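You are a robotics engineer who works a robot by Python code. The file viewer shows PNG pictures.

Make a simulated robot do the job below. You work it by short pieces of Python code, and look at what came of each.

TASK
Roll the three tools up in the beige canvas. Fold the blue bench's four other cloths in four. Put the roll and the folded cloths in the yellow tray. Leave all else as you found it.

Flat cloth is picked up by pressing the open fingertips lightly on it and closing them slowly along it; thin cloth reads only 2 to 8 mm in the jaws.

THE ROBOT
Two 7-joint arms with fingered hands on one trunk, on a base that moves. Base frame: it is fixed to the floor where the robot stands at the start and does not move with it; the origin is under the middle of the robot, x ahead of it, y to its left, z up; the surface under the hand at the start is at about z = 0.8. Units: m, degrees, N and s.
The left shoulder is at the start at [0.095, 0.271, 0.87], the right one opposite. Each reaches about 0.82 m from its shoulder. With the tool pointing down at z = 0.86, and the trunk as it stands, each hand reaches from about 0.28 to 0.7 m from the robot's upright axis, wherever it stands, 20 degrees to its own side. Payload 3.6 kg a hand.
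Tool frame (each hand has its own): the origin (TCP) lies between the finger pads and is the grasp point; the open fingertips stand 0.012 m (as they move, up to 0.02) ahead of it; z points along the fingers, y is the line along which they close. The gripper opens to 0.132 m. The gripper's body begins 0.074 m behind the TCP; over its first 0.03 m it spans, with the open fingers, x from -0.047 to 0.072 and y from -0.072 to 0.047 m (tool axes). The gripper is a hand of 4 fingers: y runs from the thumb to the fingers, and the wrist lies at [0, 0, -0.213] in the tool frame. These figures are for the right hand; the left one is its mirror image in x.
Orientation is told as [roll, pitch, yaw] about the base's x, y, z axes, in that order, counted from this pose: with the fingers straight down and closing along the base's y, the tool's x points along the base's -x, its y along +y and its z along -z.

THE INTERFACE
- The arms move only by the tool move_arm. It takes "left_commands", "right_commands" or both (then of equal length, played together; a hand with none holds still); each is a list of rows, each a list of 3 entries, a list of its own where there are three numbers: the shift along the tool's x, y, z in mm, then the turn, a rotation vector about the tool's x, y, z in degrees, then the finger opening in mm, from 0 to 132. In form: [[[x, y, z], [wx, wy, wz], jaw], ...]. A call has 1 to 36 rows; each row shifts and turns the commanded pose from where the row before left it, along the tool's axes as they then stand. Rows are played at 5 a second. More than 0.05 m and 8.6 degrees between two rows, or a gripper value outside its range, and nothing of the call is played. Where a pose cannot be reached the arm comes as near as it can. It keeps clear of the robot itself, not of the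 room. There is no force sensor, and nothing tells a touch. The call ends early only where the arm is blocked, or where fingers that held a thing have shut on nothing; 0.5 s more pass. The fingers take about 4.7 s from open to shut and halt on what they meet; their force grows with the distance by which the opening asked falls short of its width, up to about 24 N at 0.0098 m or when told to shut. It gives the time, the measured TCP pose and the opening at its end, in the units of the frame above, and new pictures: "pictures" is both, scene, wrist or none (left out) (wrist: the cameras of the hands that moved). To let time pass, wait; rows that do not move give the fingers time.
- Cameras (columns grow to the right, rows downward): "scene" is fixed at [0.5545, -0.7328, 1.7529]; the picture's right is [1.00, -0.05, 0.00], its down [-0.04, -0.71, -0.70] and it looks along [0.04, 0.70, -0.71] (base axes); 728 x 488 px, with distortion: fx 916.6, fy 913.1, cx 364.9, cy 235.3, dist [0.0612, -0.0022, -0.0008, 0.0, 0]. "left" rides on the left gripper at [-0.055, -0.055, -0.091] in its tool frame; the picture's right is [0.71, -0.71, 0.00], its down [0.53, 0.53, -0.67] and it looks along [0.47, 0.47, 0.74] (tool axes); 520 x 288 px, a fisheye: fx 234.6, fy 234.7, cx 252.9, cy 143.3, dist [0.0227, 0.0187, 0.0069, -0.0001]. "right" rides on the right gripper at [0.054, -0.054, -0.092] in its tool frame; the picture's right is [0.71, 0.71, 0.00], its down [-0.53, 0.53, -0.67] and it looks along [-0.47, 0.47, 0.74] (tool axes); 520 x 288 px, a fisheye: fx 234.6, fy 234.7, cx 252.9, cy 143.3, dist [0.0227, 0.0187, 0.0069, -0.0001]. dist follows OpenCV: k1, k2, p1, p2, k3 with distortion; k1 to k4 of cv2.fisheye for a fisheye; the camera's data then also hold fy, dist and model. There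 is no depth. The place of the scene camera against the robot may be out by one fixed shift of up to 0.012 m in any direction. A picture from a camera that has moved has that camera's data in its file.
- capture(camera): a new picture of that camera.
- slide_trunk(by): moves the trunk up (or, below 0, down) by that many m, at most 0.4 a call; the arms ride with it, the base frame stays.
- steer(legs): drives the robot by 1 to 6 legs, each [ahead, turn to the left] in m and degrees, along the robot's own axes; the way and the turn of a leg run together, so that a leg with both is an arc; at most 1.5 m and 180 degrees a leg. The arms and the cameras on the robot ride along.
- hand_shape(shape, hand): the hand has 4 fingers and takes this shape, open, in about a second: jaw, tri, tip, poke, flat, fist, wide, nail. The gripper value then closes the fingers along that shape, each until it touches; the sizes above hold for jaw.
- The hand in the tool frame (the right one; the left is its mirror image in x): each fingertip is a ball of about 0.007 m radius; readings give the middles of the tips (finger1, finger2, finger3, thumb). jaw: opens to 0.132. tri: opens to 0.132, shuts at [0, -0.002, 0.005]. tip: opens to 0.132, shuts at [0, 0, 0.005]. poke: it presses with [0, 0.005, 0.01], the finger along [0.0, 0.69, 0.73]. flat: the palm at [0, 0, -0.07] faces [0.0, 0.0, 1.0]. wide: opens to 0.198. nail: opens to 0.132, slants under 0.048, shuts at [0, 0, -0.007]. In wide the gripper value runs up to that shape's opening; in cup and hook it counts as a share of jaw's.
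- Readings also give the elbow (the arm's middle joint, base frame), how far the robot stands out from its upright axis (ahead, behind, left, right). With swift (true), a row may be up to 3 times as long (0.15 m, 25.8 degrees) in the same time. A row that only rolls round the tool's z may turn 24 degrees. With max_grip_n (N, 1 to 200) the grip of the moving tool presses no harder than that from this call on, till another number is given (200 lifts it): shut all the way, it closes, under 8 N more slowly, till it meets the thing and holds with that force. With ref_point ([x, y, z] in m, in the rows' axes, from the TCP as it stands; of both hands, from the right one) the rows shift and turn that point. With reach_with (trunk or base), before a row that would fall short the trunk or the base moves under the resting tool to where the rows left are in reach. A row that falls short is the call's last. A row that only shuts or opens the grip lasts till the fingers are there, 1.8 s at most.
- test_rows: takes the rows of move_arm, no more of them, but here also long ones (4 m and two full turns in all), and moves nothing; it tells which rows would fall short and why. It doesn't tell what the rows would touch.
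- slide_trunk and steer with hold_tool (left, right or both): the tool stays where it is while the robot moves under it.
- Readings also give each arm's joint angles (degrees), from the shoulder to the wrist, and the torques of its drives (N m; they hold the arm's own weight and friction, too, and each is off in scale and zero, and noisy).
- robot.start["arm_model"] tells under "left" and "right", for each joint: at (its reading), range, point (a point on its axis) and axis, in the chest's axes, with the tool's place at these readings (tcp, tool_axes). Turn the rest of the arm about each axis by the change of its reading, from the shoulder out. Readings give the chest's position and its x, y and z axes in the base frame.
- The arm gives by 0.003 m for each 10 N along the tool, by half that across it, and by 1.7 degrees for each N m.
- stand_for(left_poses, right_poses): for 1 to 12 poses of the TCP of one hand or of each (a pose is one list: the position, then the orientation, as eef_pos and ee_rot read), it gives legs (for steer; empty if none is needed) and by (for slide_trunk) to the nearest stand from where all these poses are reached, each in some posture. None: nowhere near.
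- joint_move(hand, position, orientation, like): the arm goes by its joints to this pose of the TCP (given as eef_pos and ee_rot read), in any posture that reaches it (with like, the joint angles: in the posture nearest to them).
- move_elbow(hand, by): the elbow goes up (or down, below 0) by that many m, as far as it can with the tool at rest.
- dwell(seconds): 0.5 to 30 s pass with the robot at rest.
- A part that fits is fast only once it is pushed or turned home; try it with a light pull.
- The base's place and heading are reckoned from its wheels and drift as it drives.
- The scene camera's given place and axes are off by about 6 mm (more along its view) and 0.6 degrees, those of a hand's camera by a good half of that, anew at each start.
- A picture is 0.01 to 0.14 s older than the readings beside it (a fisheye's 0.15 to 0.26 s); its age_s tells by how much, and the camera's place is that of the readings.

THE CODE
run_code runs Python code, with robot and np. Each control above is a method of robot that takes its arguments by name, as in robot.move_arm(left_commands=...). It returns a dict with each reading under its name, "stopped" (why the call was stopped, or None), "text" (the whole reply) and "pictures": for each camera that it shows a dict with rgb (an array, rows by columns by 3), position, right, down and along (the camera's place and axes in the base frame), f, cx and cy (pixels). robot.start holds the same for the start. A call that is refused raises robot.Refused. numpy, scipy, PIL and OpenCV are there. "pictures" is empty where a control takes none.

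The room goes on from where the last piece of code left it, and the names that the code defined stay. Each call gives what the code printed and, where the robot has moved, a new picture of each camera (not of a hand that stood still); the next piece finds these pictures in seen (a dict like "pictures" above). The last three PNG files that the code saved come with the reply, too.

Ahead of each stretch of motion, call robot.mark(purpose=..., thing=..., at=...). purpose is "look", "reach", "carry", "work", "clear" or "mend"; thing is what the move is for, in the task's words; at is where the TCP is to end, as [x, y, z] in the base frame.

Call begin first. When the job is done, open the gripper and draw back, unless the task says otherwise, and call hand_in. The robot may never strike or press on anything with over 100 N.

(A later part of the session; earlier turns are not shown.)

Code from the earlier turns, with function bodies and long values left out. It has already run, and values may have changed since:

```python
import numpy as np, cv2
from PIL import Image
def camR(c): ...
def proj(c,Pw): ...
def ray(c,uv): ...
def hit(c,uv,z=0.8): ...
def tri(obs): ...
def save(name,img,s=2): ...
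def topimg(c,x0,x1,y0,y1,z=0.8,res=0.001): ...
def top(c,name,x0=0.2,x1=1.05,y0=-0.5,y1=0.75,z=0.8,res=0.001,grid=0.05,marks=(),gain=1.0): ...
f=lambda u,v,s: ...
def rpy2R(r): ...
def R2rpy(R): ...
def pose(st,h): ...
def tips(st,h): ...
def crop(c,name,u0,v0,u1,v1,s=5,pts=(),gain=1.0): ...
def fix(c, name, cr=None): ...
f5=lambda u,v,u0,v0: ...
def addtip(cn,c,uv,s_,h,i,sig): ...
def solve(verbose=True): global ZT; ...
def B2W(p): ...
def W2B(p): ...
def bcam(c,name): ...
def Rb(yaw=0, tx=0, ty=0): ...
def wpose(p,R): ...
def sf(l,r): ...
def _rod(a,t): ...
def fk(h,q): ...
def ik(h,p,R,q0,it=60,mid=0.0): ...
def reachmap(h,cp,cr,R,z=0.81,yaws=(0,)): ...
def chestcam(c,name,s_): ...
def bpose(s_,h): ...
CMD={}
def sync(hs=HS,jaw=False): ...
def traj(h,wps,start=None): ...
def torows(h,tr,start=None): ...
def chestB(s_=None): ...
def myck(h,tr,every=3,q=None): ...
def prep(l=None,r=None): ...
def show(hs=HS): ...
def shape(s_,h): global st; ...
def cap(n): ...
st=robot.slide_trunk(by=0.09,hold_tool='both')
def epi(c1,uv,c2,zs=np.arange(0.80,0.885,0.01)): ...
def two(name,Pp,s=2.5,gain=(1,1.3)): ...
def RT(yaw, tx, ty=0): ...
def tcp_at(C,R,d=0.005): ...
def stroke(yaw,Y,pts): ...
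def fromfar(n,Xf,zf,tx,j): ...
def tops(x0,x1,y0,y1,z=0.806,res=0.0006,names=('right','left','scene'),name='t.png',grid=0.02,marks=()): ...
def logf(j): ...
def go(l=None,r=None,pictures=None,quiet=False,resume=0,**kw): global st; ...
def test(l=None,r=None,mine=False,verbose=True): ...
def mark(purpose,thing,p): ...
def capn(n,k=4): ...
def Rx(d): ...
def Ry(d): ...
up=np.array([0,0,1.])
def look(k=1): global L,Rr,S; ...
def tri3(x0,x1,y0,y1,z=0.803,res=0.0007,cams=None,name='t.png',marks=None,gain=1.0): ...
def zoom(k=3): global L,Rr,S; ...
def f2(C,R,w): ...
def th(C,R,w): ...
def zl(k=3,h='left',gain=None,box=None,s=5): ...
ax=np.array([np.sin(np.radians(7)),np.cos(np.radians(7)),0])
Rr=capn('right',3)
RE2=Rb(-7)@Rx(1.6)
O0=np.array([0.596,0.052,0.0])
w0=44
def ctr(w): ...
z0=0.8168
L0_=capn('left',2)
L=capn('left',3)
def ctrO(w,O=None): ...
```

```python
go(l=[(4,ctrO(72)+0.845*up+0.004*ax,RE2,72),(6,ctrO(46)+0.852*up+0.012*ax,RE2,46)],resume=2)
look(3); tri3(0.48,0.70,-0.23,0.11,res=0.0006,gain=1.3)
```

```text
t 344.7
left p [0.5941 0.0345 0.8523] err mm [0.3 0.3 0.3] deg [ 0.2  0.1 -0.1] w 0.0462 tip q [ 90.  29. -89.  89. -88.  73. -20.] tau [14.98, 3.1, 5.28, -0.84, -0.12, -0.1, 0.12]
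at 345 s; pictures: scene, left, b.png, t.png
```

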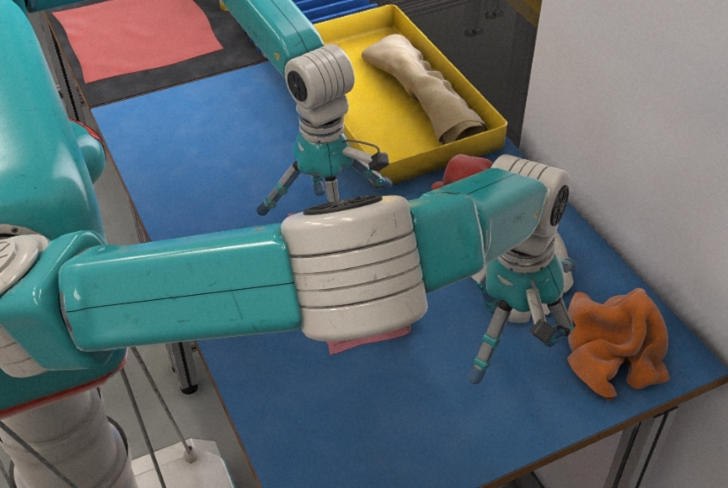

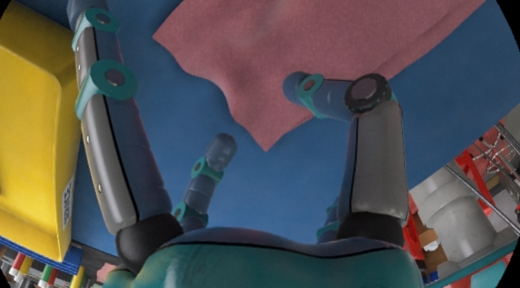

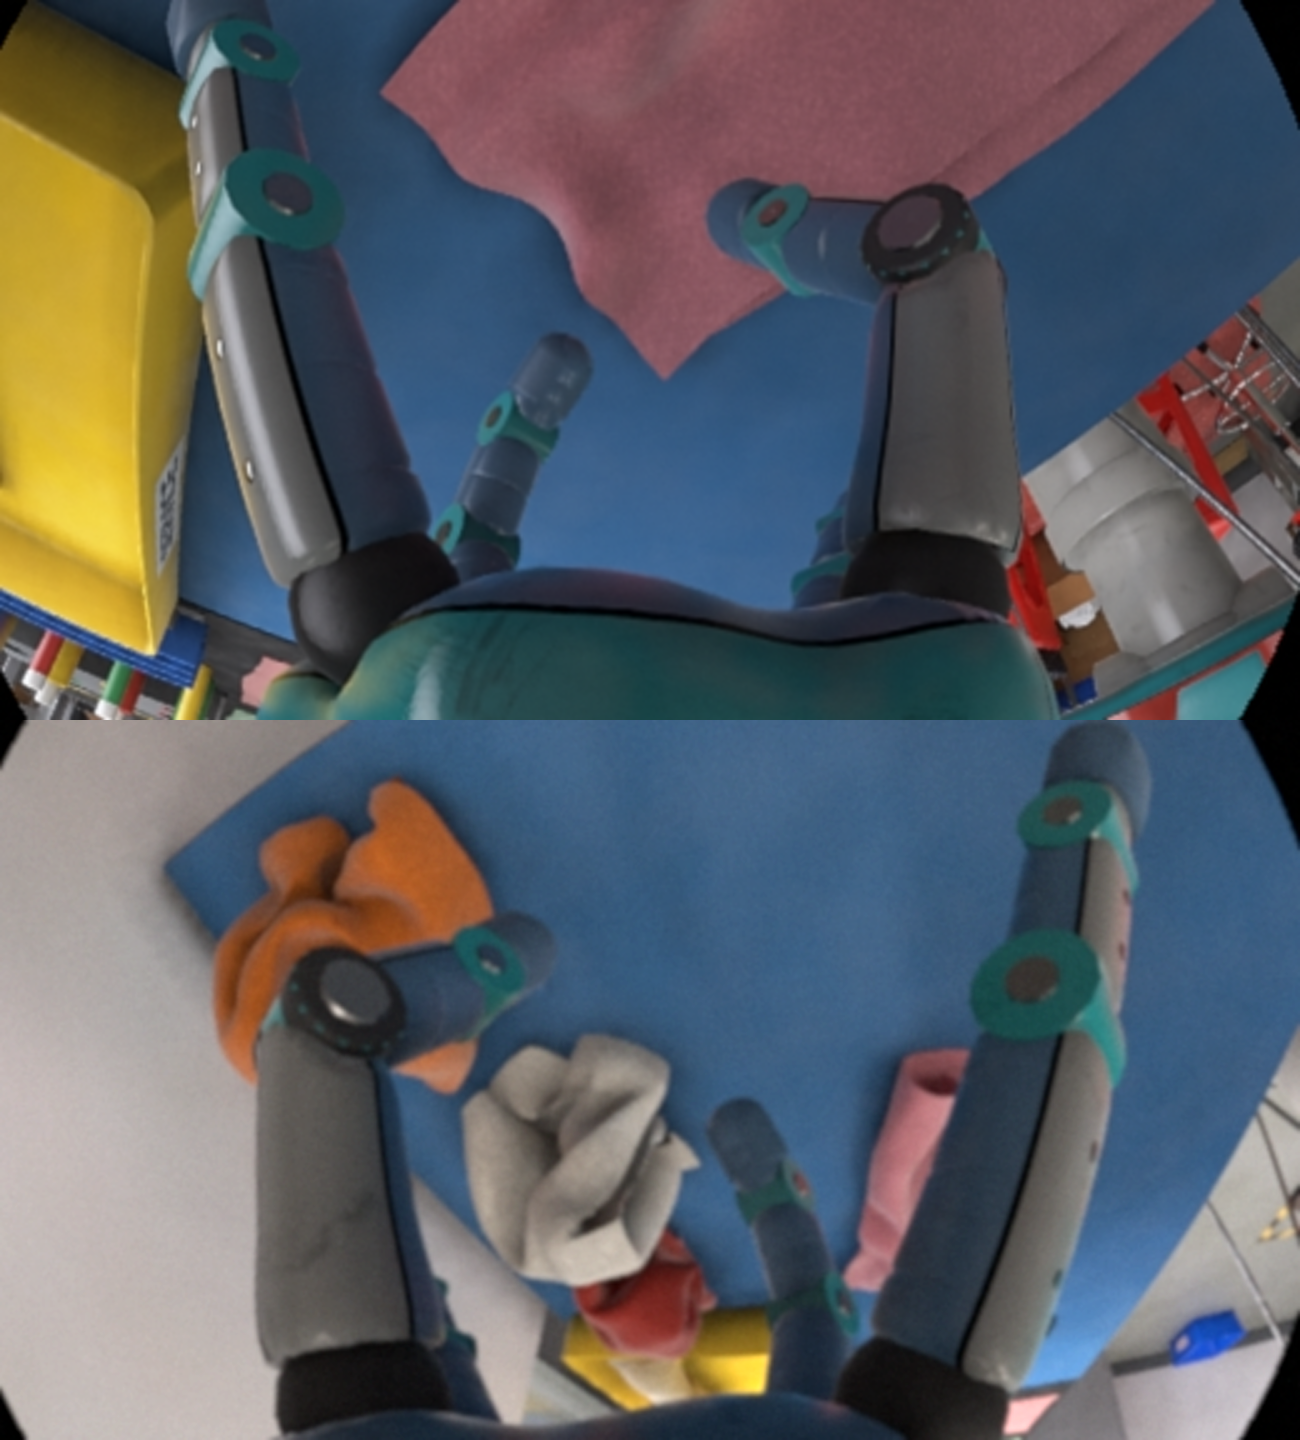

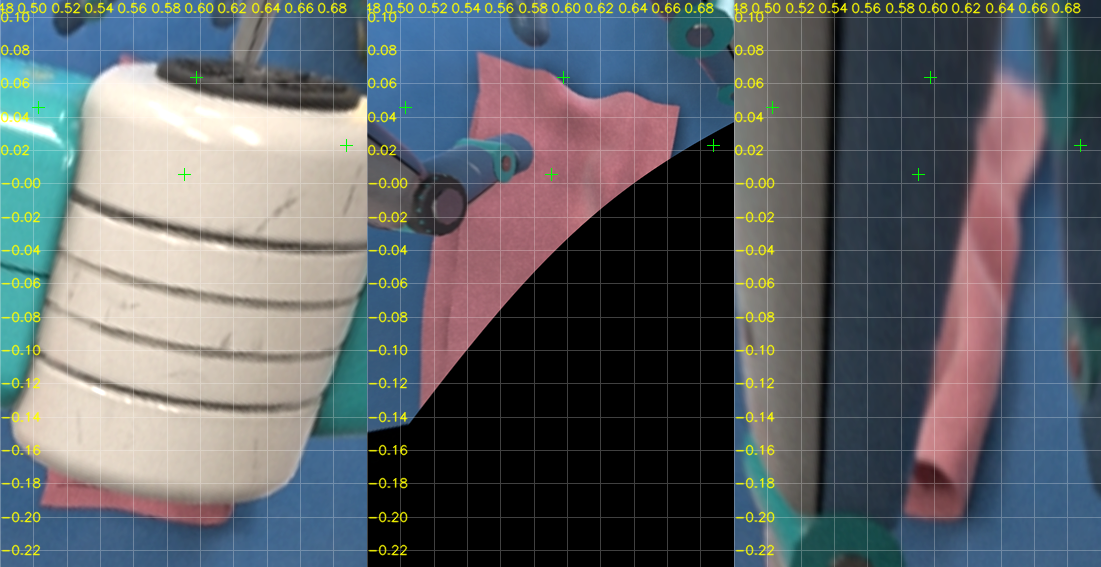

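```python
RE0=Rb(-7)
D0=np.array([0.566,-0.062,0.8168]); D1=D0+[-0.011,-0.018,0]
mark('mend','the pink cloth',D1)
go(l=[(7,D0+0.018*up,RE0,46),(3,D0,RE0,46)])
go(l=[(7,D1,RE0,46)])
go(l=[(3,D1+0.025*up,RE0,46),(8,[0.592,0.028,0.848],RE2,44)])
look(3); tri3(0.48,0.70,-0.23,0.11,res=0.0006,gain=1.3)
```

```text
t 347.0
left p [ 0.5659 -0.0618  0.8179] err mm [-0.1  0.2  1.1] deg [ 0.2 -0.  -0.1] w 0.0462 tip q [ 90.  11. -90.  76. -90.  73. -15.] tau [13.83, 3.2, 4.56, -0.75, -0.01, -0.13, 0.09]
t 348.6
left p [ 0.5557 -0.0792  0.818 ] err mm [0.7 0.8 1.2] deg [ 0.3 -0.  -0.1] w 0.0466 tip q [ 91.   8. -90.  74. -90.  73. -14.] tau [13.86, 1.63, 4.7, -0.75, 0.16, -0.32, 0.12]
t 351.3
left p [0.5921 0.0282 0.8488] err mm [0.1 0.2 0.8] deg [ 0.   0.2 -0.1] w 0.0449 tip q [ 90.  28. -89.  89. -88.  72. -20.] tau [15.49, 3.13, 5.56, -1.29, -0.02, 0.03, 0.09]
at 351 s; pictures: scene, left, b.png, t.png
```

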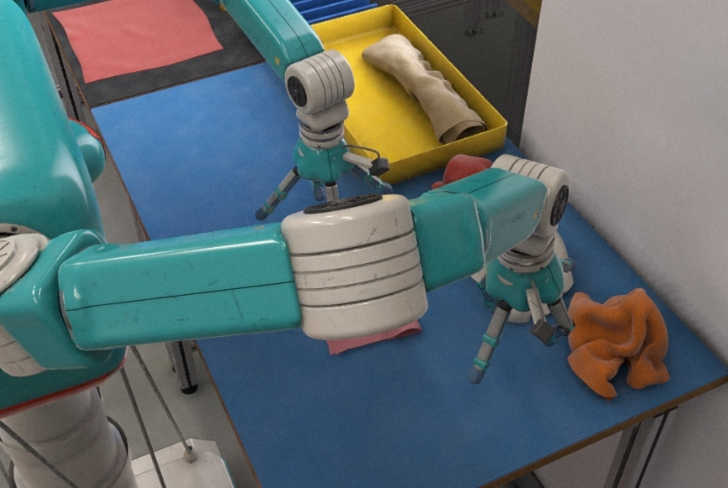

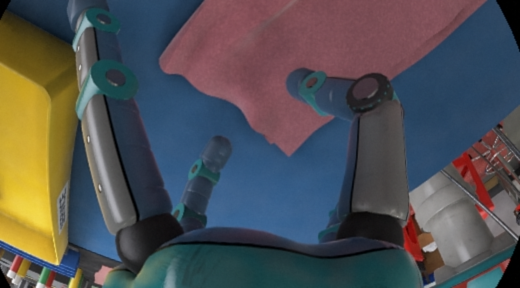

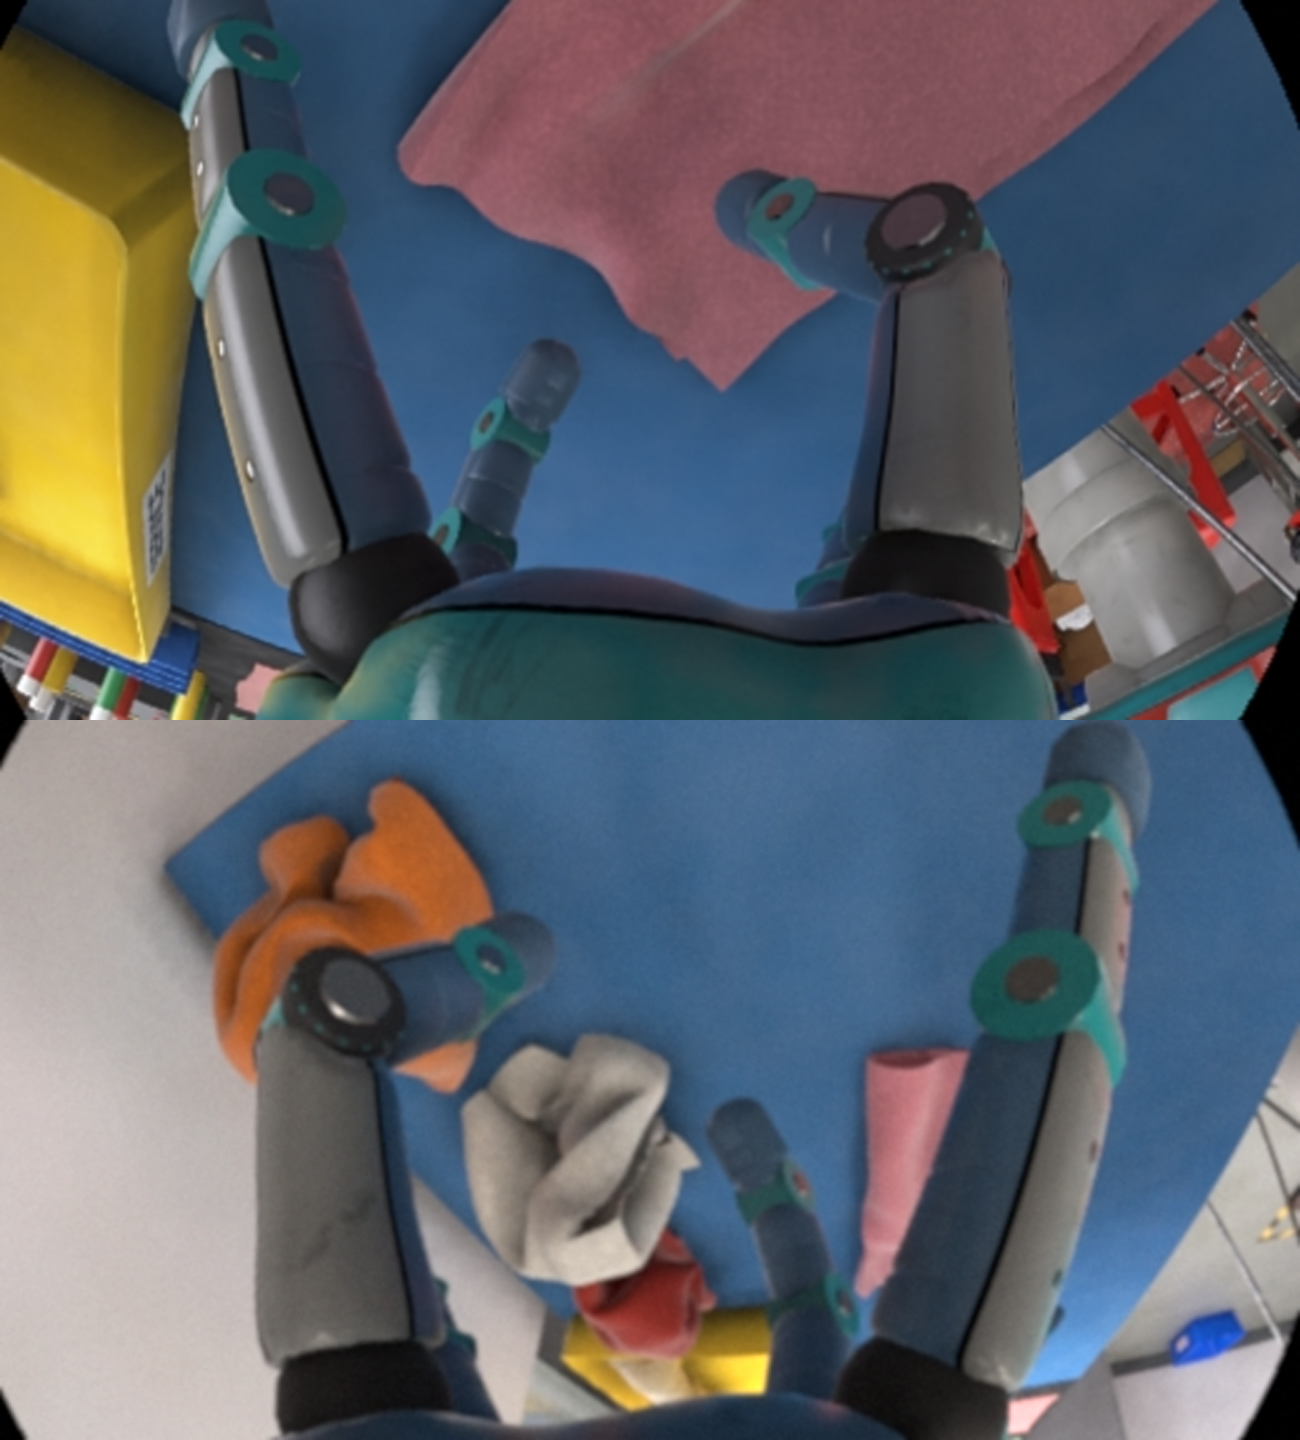

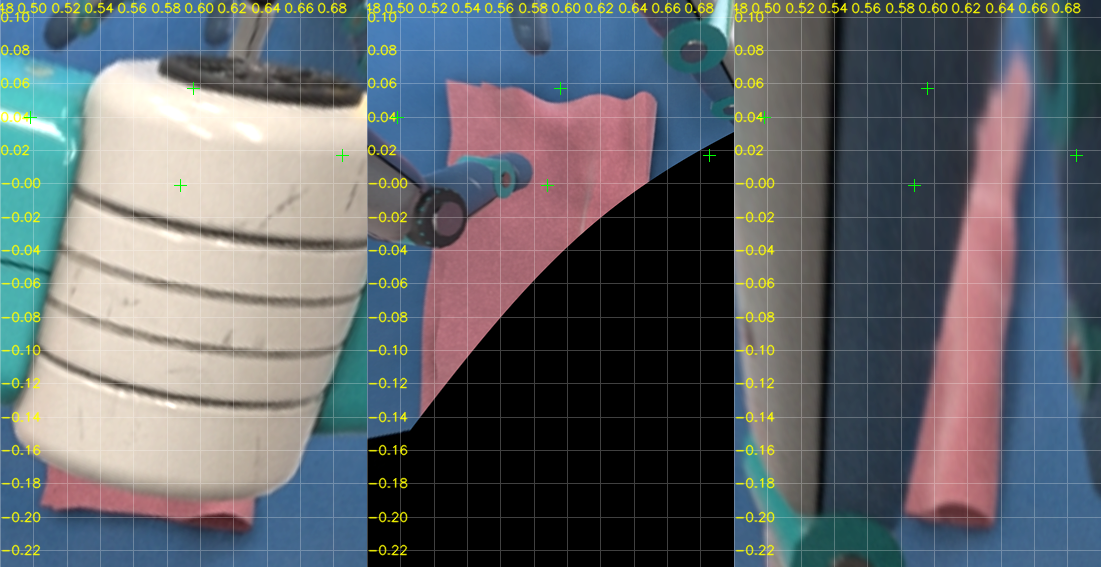

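```python
O0=np.array([0.596,0.0565,0.0]); w0=44; z0=0.8166
mark('reach','the pink cloth (second fold)',ctr(0)+z0*up)
go(l=[(3,ctr(w0)+(z0+0.010)*up,RE2,w0),(3,ctr(w0)+z0*up,RE2,w0)],max_grip_n=24)
L0_=capn('left',2)
go(l=[(14,ctr(18)+z0*up,RE2,20)],max_grip_n=7,resume=2)
print(st['left_fingertips'],np.round(W2B(tips(st,'left')),4))
L=capn('left',3)
Image.fromarray(np.hstack([crop(c,None,130,30,390,240,3,gain=1.4) for c in (L0_,L)])).save('b.png')
```

```text
t 352.9
left p [0.593  0.028  0.8177] err mm [0.5 0.3 1.1] deg [ 0.1  0.1 -0. ] w 0.0451 tip q [ 87.  26. -91.  86. -90.  70. -20.] tau [15.18, 2.38, 5.09, -0.62, 0.09, -0.07, 0.14]
t 356.8
left p [0.5908 0.0143 0.8178] err mm [-0.1 -0.5  1.2] deg [ 0.   0.2 -0. ] w 0.0198 tip q [ 88.  24. -91.  85. -90.  70. -20.] tau [15.64, 3.83, 5.17, -0.73, -0.05, 0.07, 0.09]
[[-0.0959, 0.0002, -0.0094], [0.0, 0.015, 0.0046], [0.0947, -0.0004, -0.0092], [0.0001, -0.0169, 0.0044]] [[ 0.6861  0.0031  0.8269]
 [ 0.5926  0.0291  0.8128]
 [ 0.4968  0.0257  0.8273]
 [ 0.5886 -0.0025  0.8139]]
at 357 s; pictures: scene, left, b.png
```

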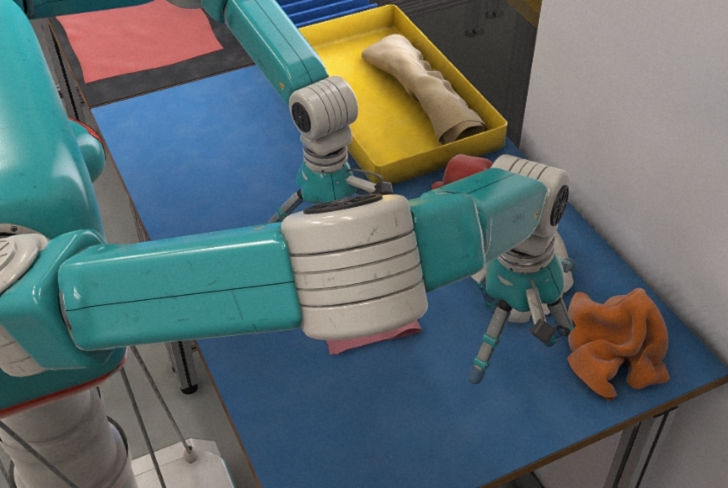

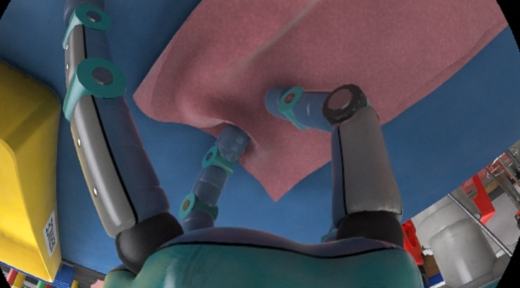

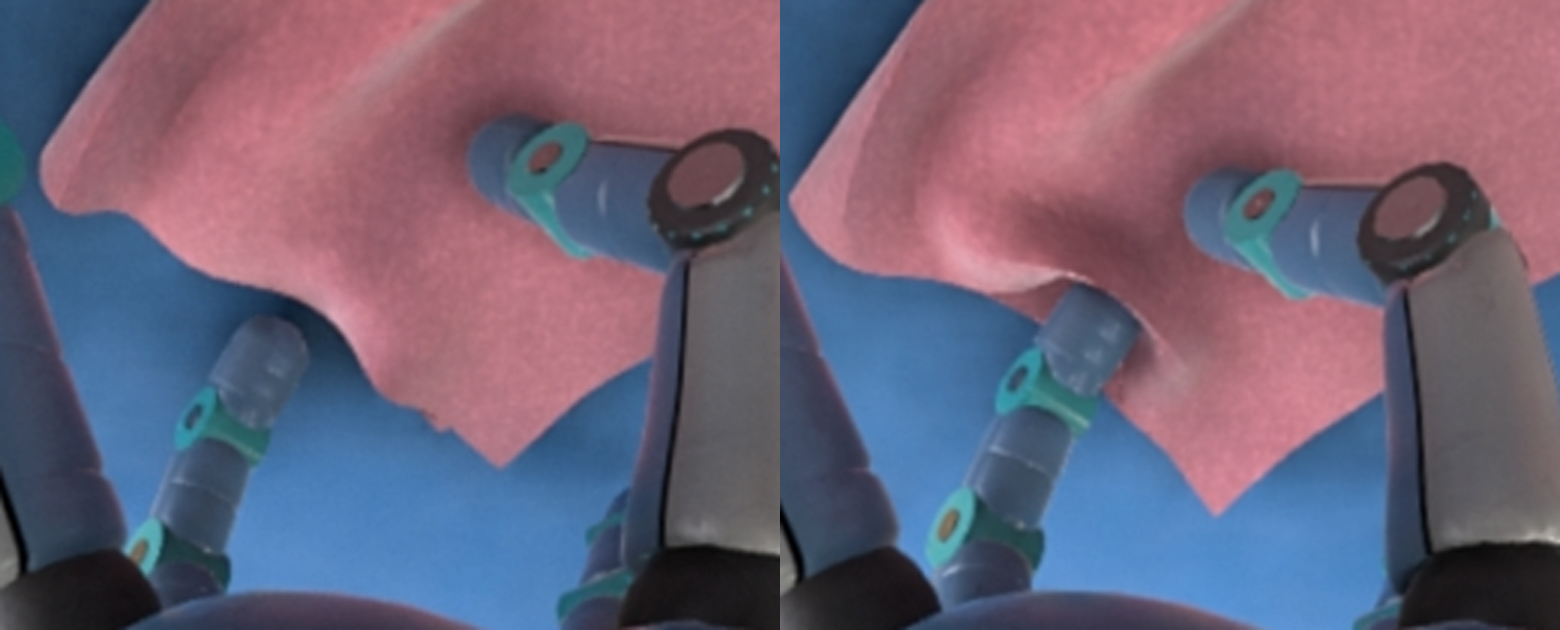

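```python
RE3=Rb(-7)@Rx(7)
Oc=np.array([0.5926,0.0300,0.8106])
go(l=[(3,f2(Oc,RE3,20),RE3,20),(7,f2(Oc-0.014*ax,RE3,20),RE3,20)],resume=2)
print(st['left_fingertips'],np.round(W2B(tips(st,'left')),4))
L=zl(gain=1.4)
```

```text
t 359.2
left p [ 0.589  -0.0004  0.819 ] err mm [ 0.1 -0.4  1.4] deg [ 0.1 -0.2 -0.1] w 0.0191 tip q [ 86.  25. -89.  86. -90.  66. -20.] tau [14.84, 2.66, 5.43, -0.68, -0.02, -0.32, 0.09]
[[-0.0961, 0.0005, -0.0102], [-0.0001, 0.0159, 0.0047], [0.096, -0.0005, -0.0093], [0.0001, -0.0169, 0.0044]] [[ 0.6846 -0.0106  0.8294]
 [ 0.591   0.0147  0.8124]
 [ 0.4938  0.0121  0.828 ]
 [ 0.5868 -0.0176  0.8167]]
at 360 s; pictures: scene, left, b.png
```

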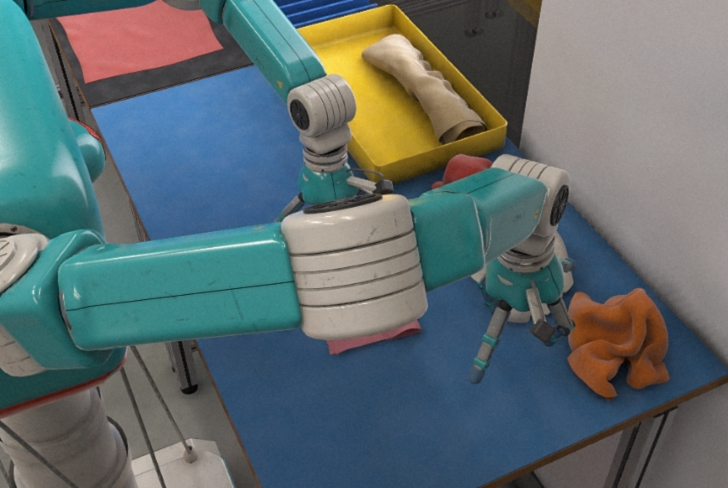

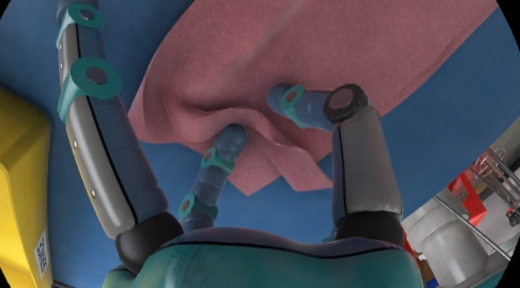

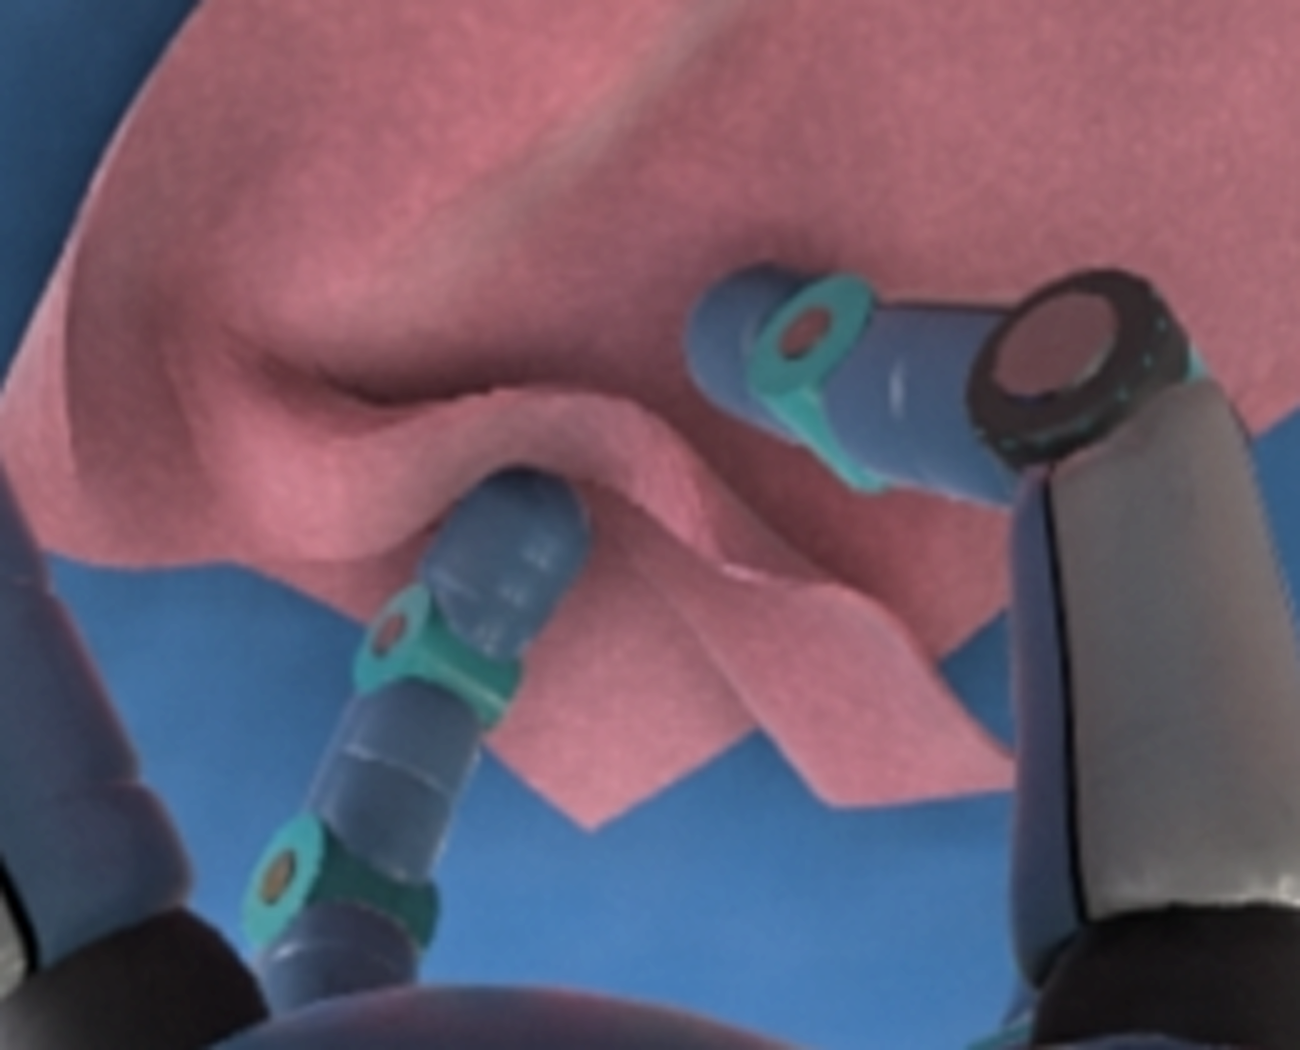

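```python
RE4=Rb(-7)@Rx(4.5)
Os=np.array([0.597,0.0590,0.8104])
mark('mend','the pink cloth (second fold)',f2(Os,RE4,50))
go(l=[(3,f2(Oc-0.010*ax+0.018*up,RE3,20),RE3,22),(8,f2(Os+0.020*up,RE4,50),RE4,50)],max_grip_n=24,resume=2)
look(3); tri3(0.50,0.68,-0.06,0.10,res=0.0003,cams=(L,),gain=1.3)
```

```text
t 362.1
left p [0.5936 0.0279 0.8385] err mm [0.4 0.2 0.6] deg [-0.1 -0.3 -0. ] w 0.0488 tip q [ 88.  29. -89.  89. -89.  69. -21.] tau [15.15, 3.46, 5.63, -0.79, -0.03, -0.11, 0.05]
at 362 s; pictures: scene, left, b.png, t.png
```

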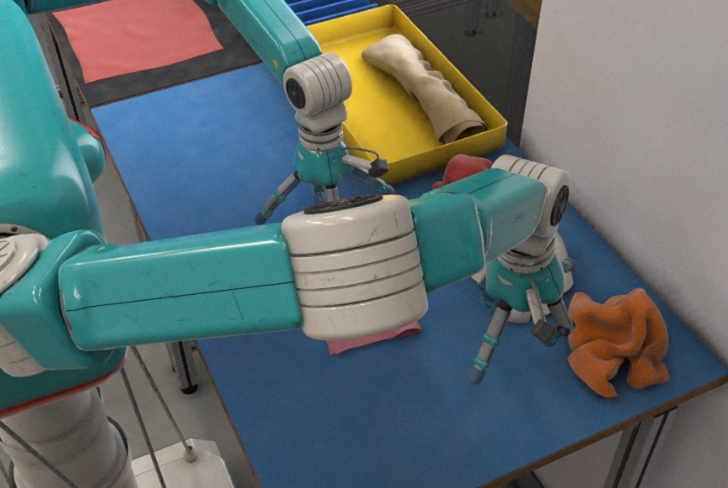

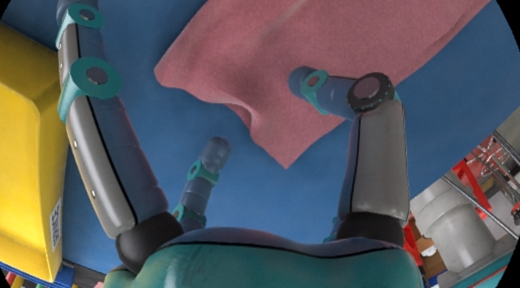

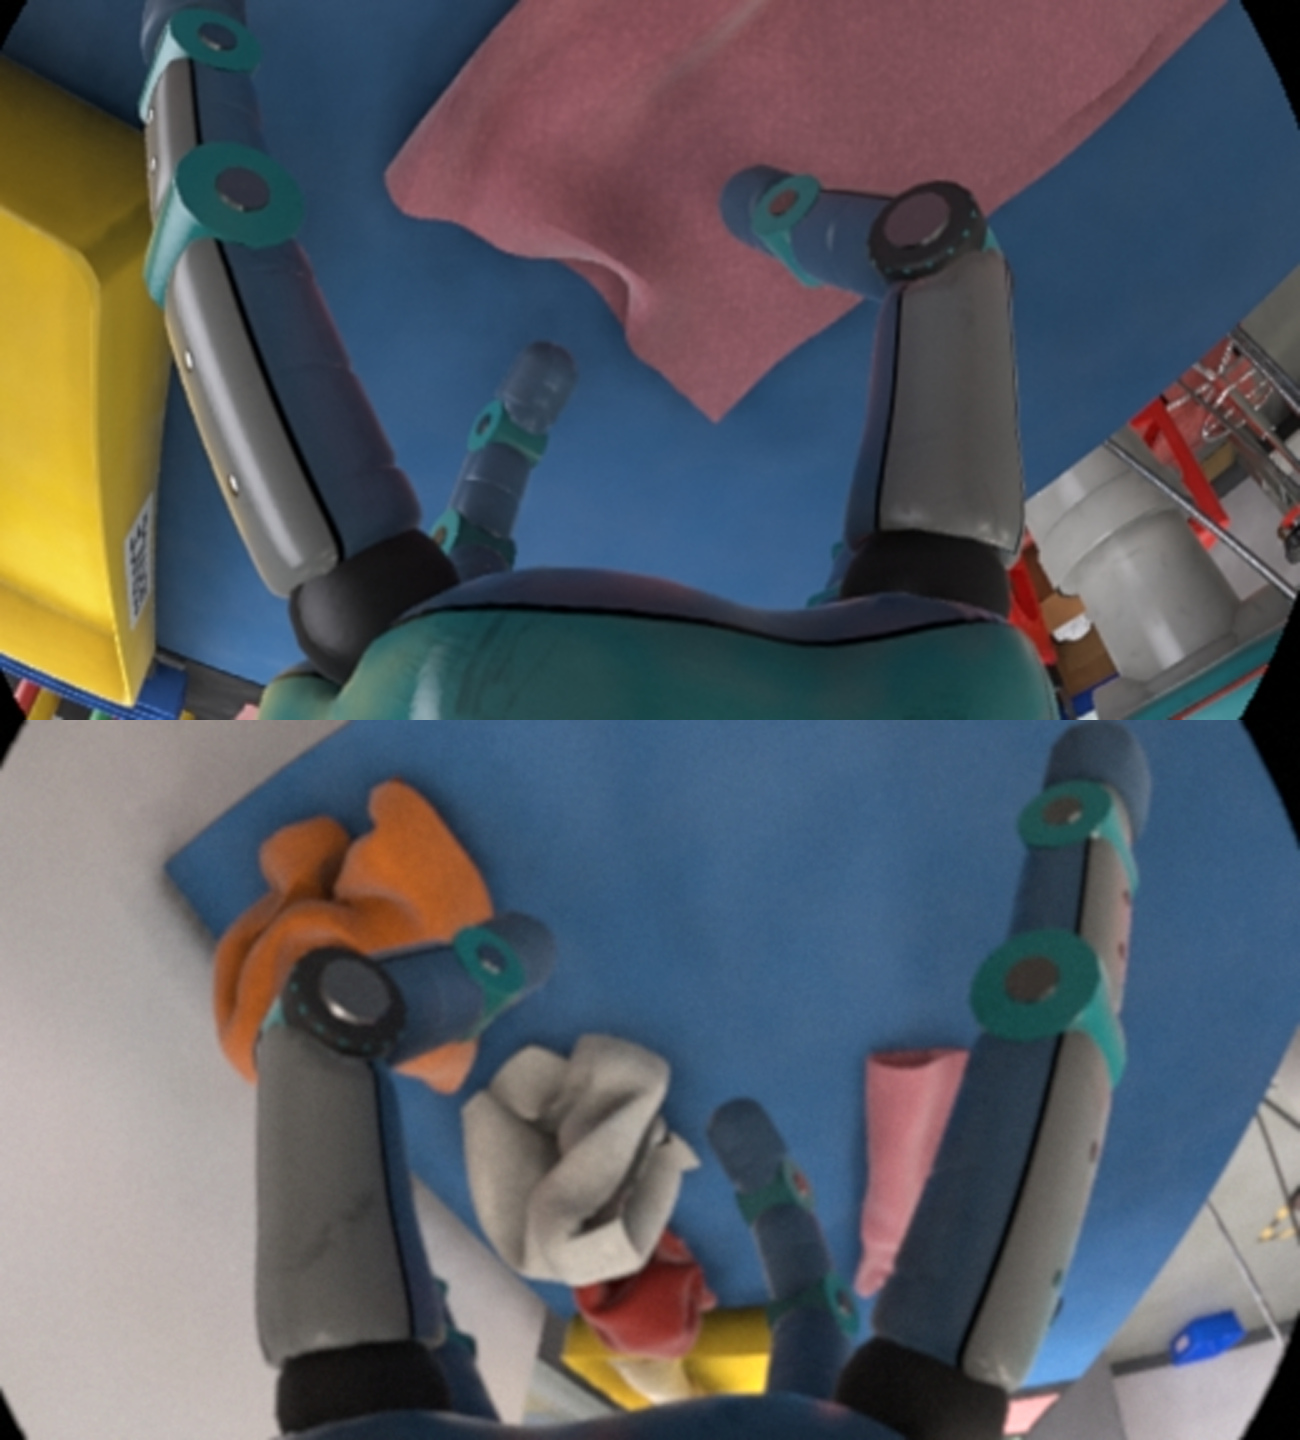

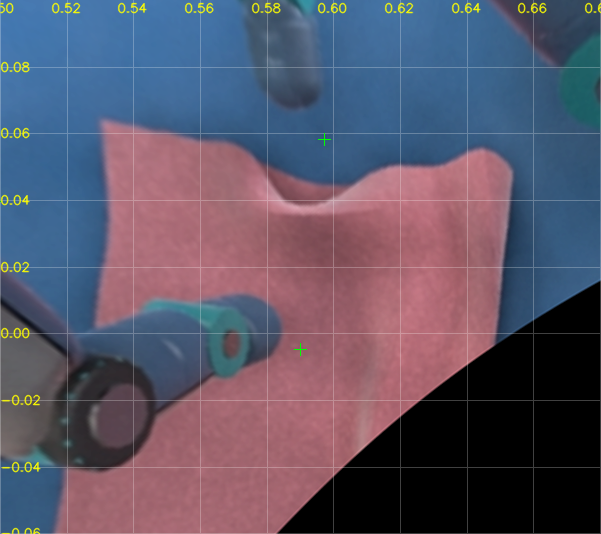

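```python
Os=np.array([0.595,0.0555,0.8104])
go(l=[(4,f2(Os,RE4,50),RE4,50)])
print(np.round(W2B(tips(st,'left')),4))
RE5=Rb(-7)@Rx(7)
go(l=[(16,f2(Os-0.036*ax,RE5,18),RE5,18)],max_grip_n=7,resume=2)
print(st['left_fingertips'],np.round(W2B(tips(st,'left')),4))
L=zl(gain=1.4)
```

```text
t 363.1
left p [0.5909 0.0247 0.8195] err mm [-0.3  0.5  1.6] deg [-0.1 -0.2 -0. ] w 0.0495 tip q [ 86.  28. -90.  88. -91.  68. -20.] tau [15.12, 2.79, 5.16, -0.89, -0.1, -0.17, 0.11]
[[ 0.6864  0.0143  0.83  ]
 [ 0.5954  0.0565  0.812 ]
 [ 0.4956  0.0367  0.8285]
 [ 0.5872 -0.008   0.8169]]
t 366.7
left p [0.5886 0.0051 0.8179] err mm [-0.2  0.5  0.6] deg [-0.1 -0.2 -0. ] w 0.0224 tip q [ 85.  26. -89.  87. -91.  66. -20.] tau [15.22, 2.84, 5.54, -0.88, -0.02, -0.12, 0.09]
[[-0.0922, -0.0005, -0.0053], [-0.0003, 0.0132, 0.0032], [0.0957, -0.0001, -0.0087], [-0.0005, -0.0161, 0.0041]] [[ 0.6801 -0.006   0.8235]
 [ 0.5904  0.0177  0.8131]
 [ 0.4937  0.0177  0.8262]
 [ 0.5871 -0.0113  0.8158]]
at 368 s; pictures: scene, left, b.png
```

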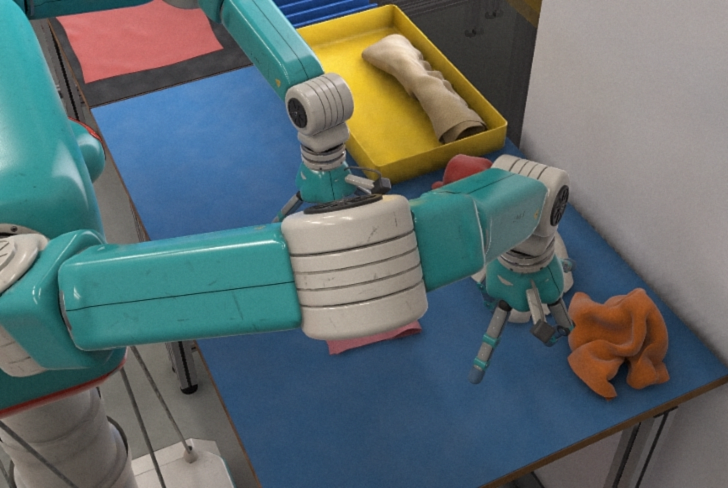

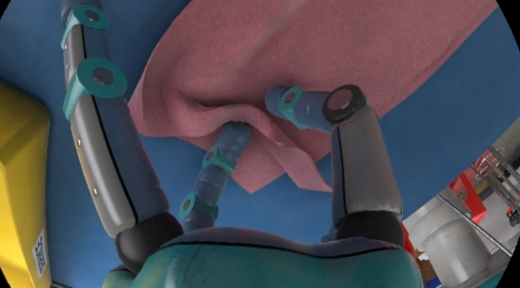

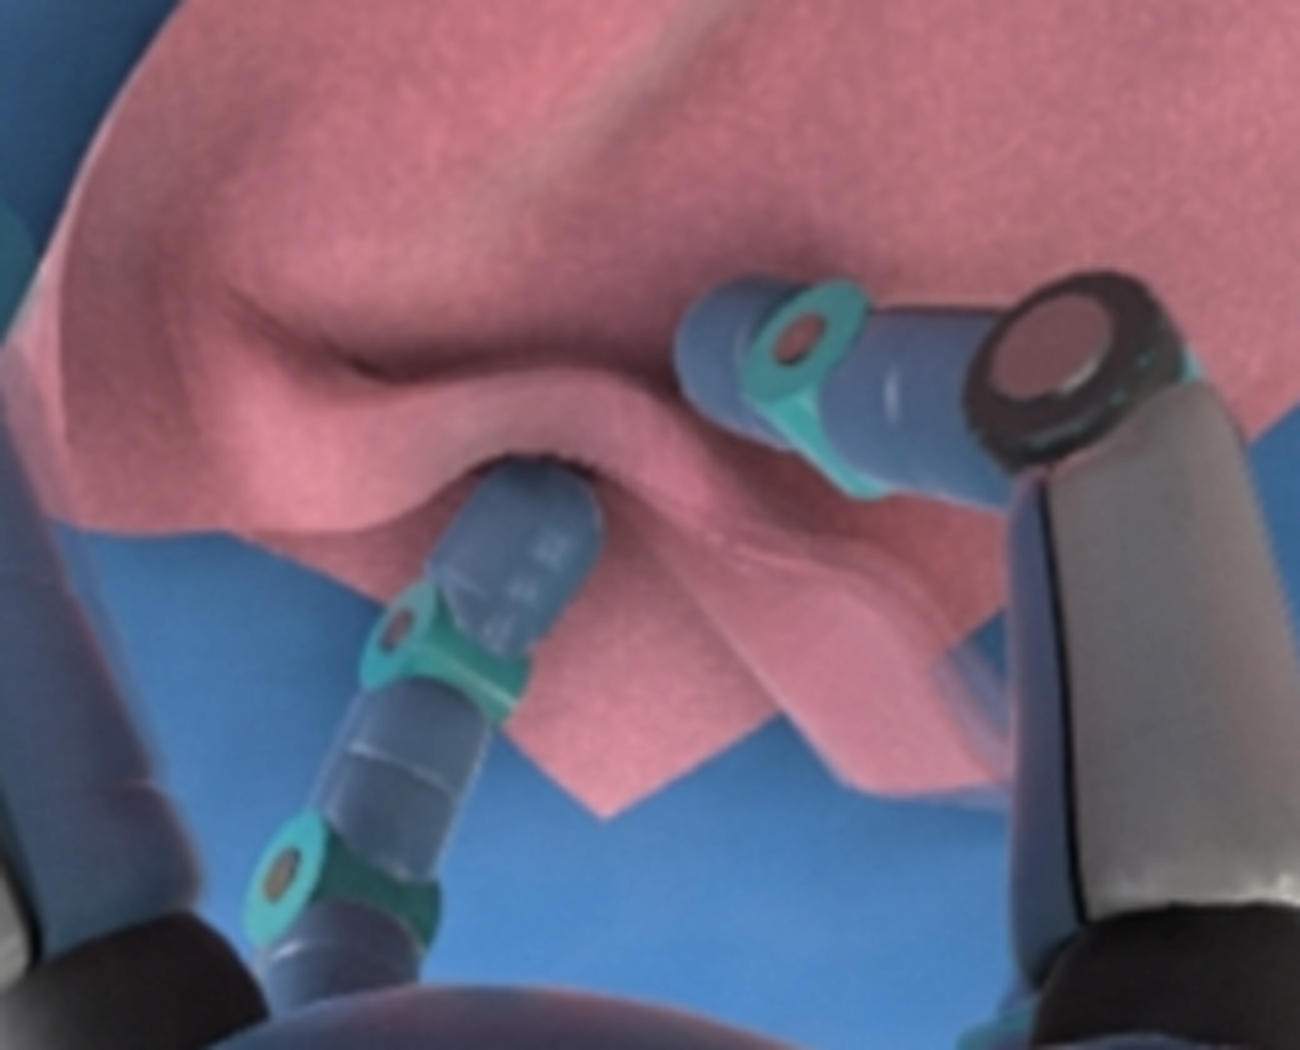

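```python
RLg=Rb(173,0,-35)
wl=[(3,CMD['left'][0]+[0.002,0.012,0.022],RE5,24),(9,[0.585,0.11,0.885],Rb(55,0,-12),36),(8,[0.572,0.19,0.89],Rb(115,0,-24),44),(8,[0.568,0.215,0.875],RLg,48)]
pP=np.array([0.637,0.029,0.8145]); RP=Rb(84)
wr=[(6,None,None,None),(8,[0.665,-0.20,0.925],Rb(52,4),42),(9,pP+[0,-0.03,0.06],Rb(80),38),(5,pP+0.028*up,RP,36)]
test(l=wl,r=wr,mine=False)
cp,cr=chestB()
def qat(h,p,R,q0=None):
    q,e,ps=ik(h,cr.T@(np.array(p)-cp),cr.T@R,st[h+'_joint angles'] if q0 is None else q0,it=150,mid=0.05); return np.round(q),round(e,4)
q=myck('left',traj('left',wl),every=9)
print(qat('left',[0.585,0.03,0.825],RLg,q))
q=myck('right',traj('right',wr),every=9)
print(qat('right',pP,RP,q), qat('right',[0.615,0.02,0.89],Rb(84,0,35),q))
```

```text
left rows 28 max step 13.1 mm 8.1 deg
right rows 28 max step 27.5 mm 4.0 deg
every row is in reach
left fingertips at the last pose, as now bent (base frame): [[0.352, 0.39, 0.876], [0.45, 0.398, 0.88], [0.536, 0.444, 0.89], [0.444, 0.422, 0.863]]
right fingertips at the last pose, as now bent (base frame): [[0.605, 0.174, 0.851], [0.549, 0.256, 0.838], [0.553, 0.357, 0.851], [0.61, 0.274, 0.838]]
l 0 [0.589 0.007 0.823] [ 86.  26. -89.  87. -90.  67. -21.] elbow [0.5  0.29 1.12] 
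l 9 [0.587 0.088 0.88 ] [ 87.  45. -87. 102. -85.  65.  21.] elbow [0.48 0.39 1.16] 
l 18 [0.573 0.184 0.89 ] [ 78.  67. -82. 111. -77.  57.  71.] elbow [0.41 0.49 1.16] 
l 27 [0.568 0.215 0.875] [ 69.  75. -81. 109. -63.  47. 116.] elbow [0.37 0.52 1.15] 
(array([ 77.,  44., -89.,  99., -82.,  37., 144.]), np.float64(0.0001))
r 0 [ 0.69 -0.34  0.94] [ 106.   64. -114.   89.  109.  -60.  -78.] elbow [ 0.42 -0.47  1.26] 
r 9 [ 0.681 -0.289  0.935] [ 90.  62. -88.  91.  96. -74. -80.] elbow [ 0.44 -0.47  1.2 ] 
r 18 [ 0.646 -0.076  0.9  ] [ 92.  31. -85.  81.  94. -79. -91.] elbow [ 0.51 -0.33  1.16] 
r 27 [0.637 0.029 0.842] [  89.    9.  -84.   59.   91.  -78. -107.] elbow [ 0.5  -0.22  1.11] 
(array([  87.,    8.,  -85.,   56.,   89.,  -76., -108.]), np.float64(0.0)) (array([  75.,   33.,  -71.,   90.,   93.,  -55., -108.]), np.float64(0.0))
at 368 s; pictures: scene
```

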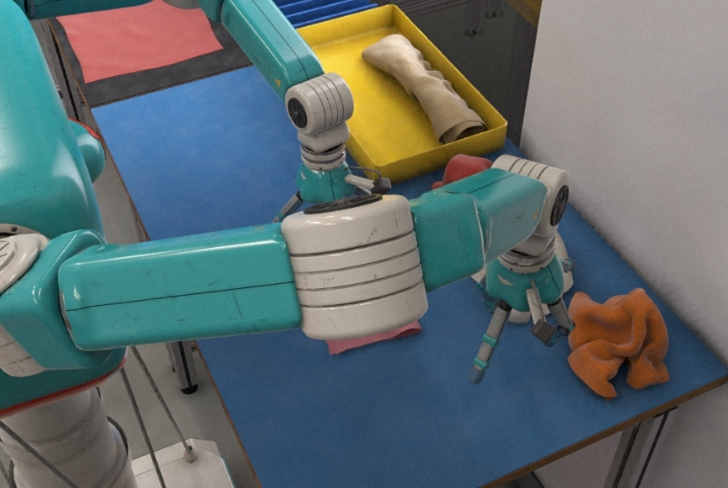

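```python
mark('reach','the pink cloth (second fold)',pP)
go(l=wl,r=wr,max_grip_n=24,resume=2)
look(3); tri3(0.48,0.70,-0.10,0.11,res=0.0005,gain=1.3,cams=(L,Rr))
```

```text
t 373.8
left p [0.5682 0.2154 0.8764] err mm [0.2 0.4 1.4] deg [-0.1 -0.2 -0.1] w 0.0491 tip q [ 74.  76. -87. 110. -60.  45. 114.] tau [11.66, 4.93, 5.2, -0.54, 0.12, -0.24, 0.1]
right p [0.637  0.0291 0.8423] err mm [-0.   0.1 -0.2] deg [-0.2  0.2 -0.2] w 0.0352 tip q [ 102.    8. -106.   59.  116.  -65. -111.] tau [15.83, 6.22, 3.74, -1.27, -0.08, 0.01, -0.07]
at 374 s; pictures: scene, right, left, b.png, t.png
```

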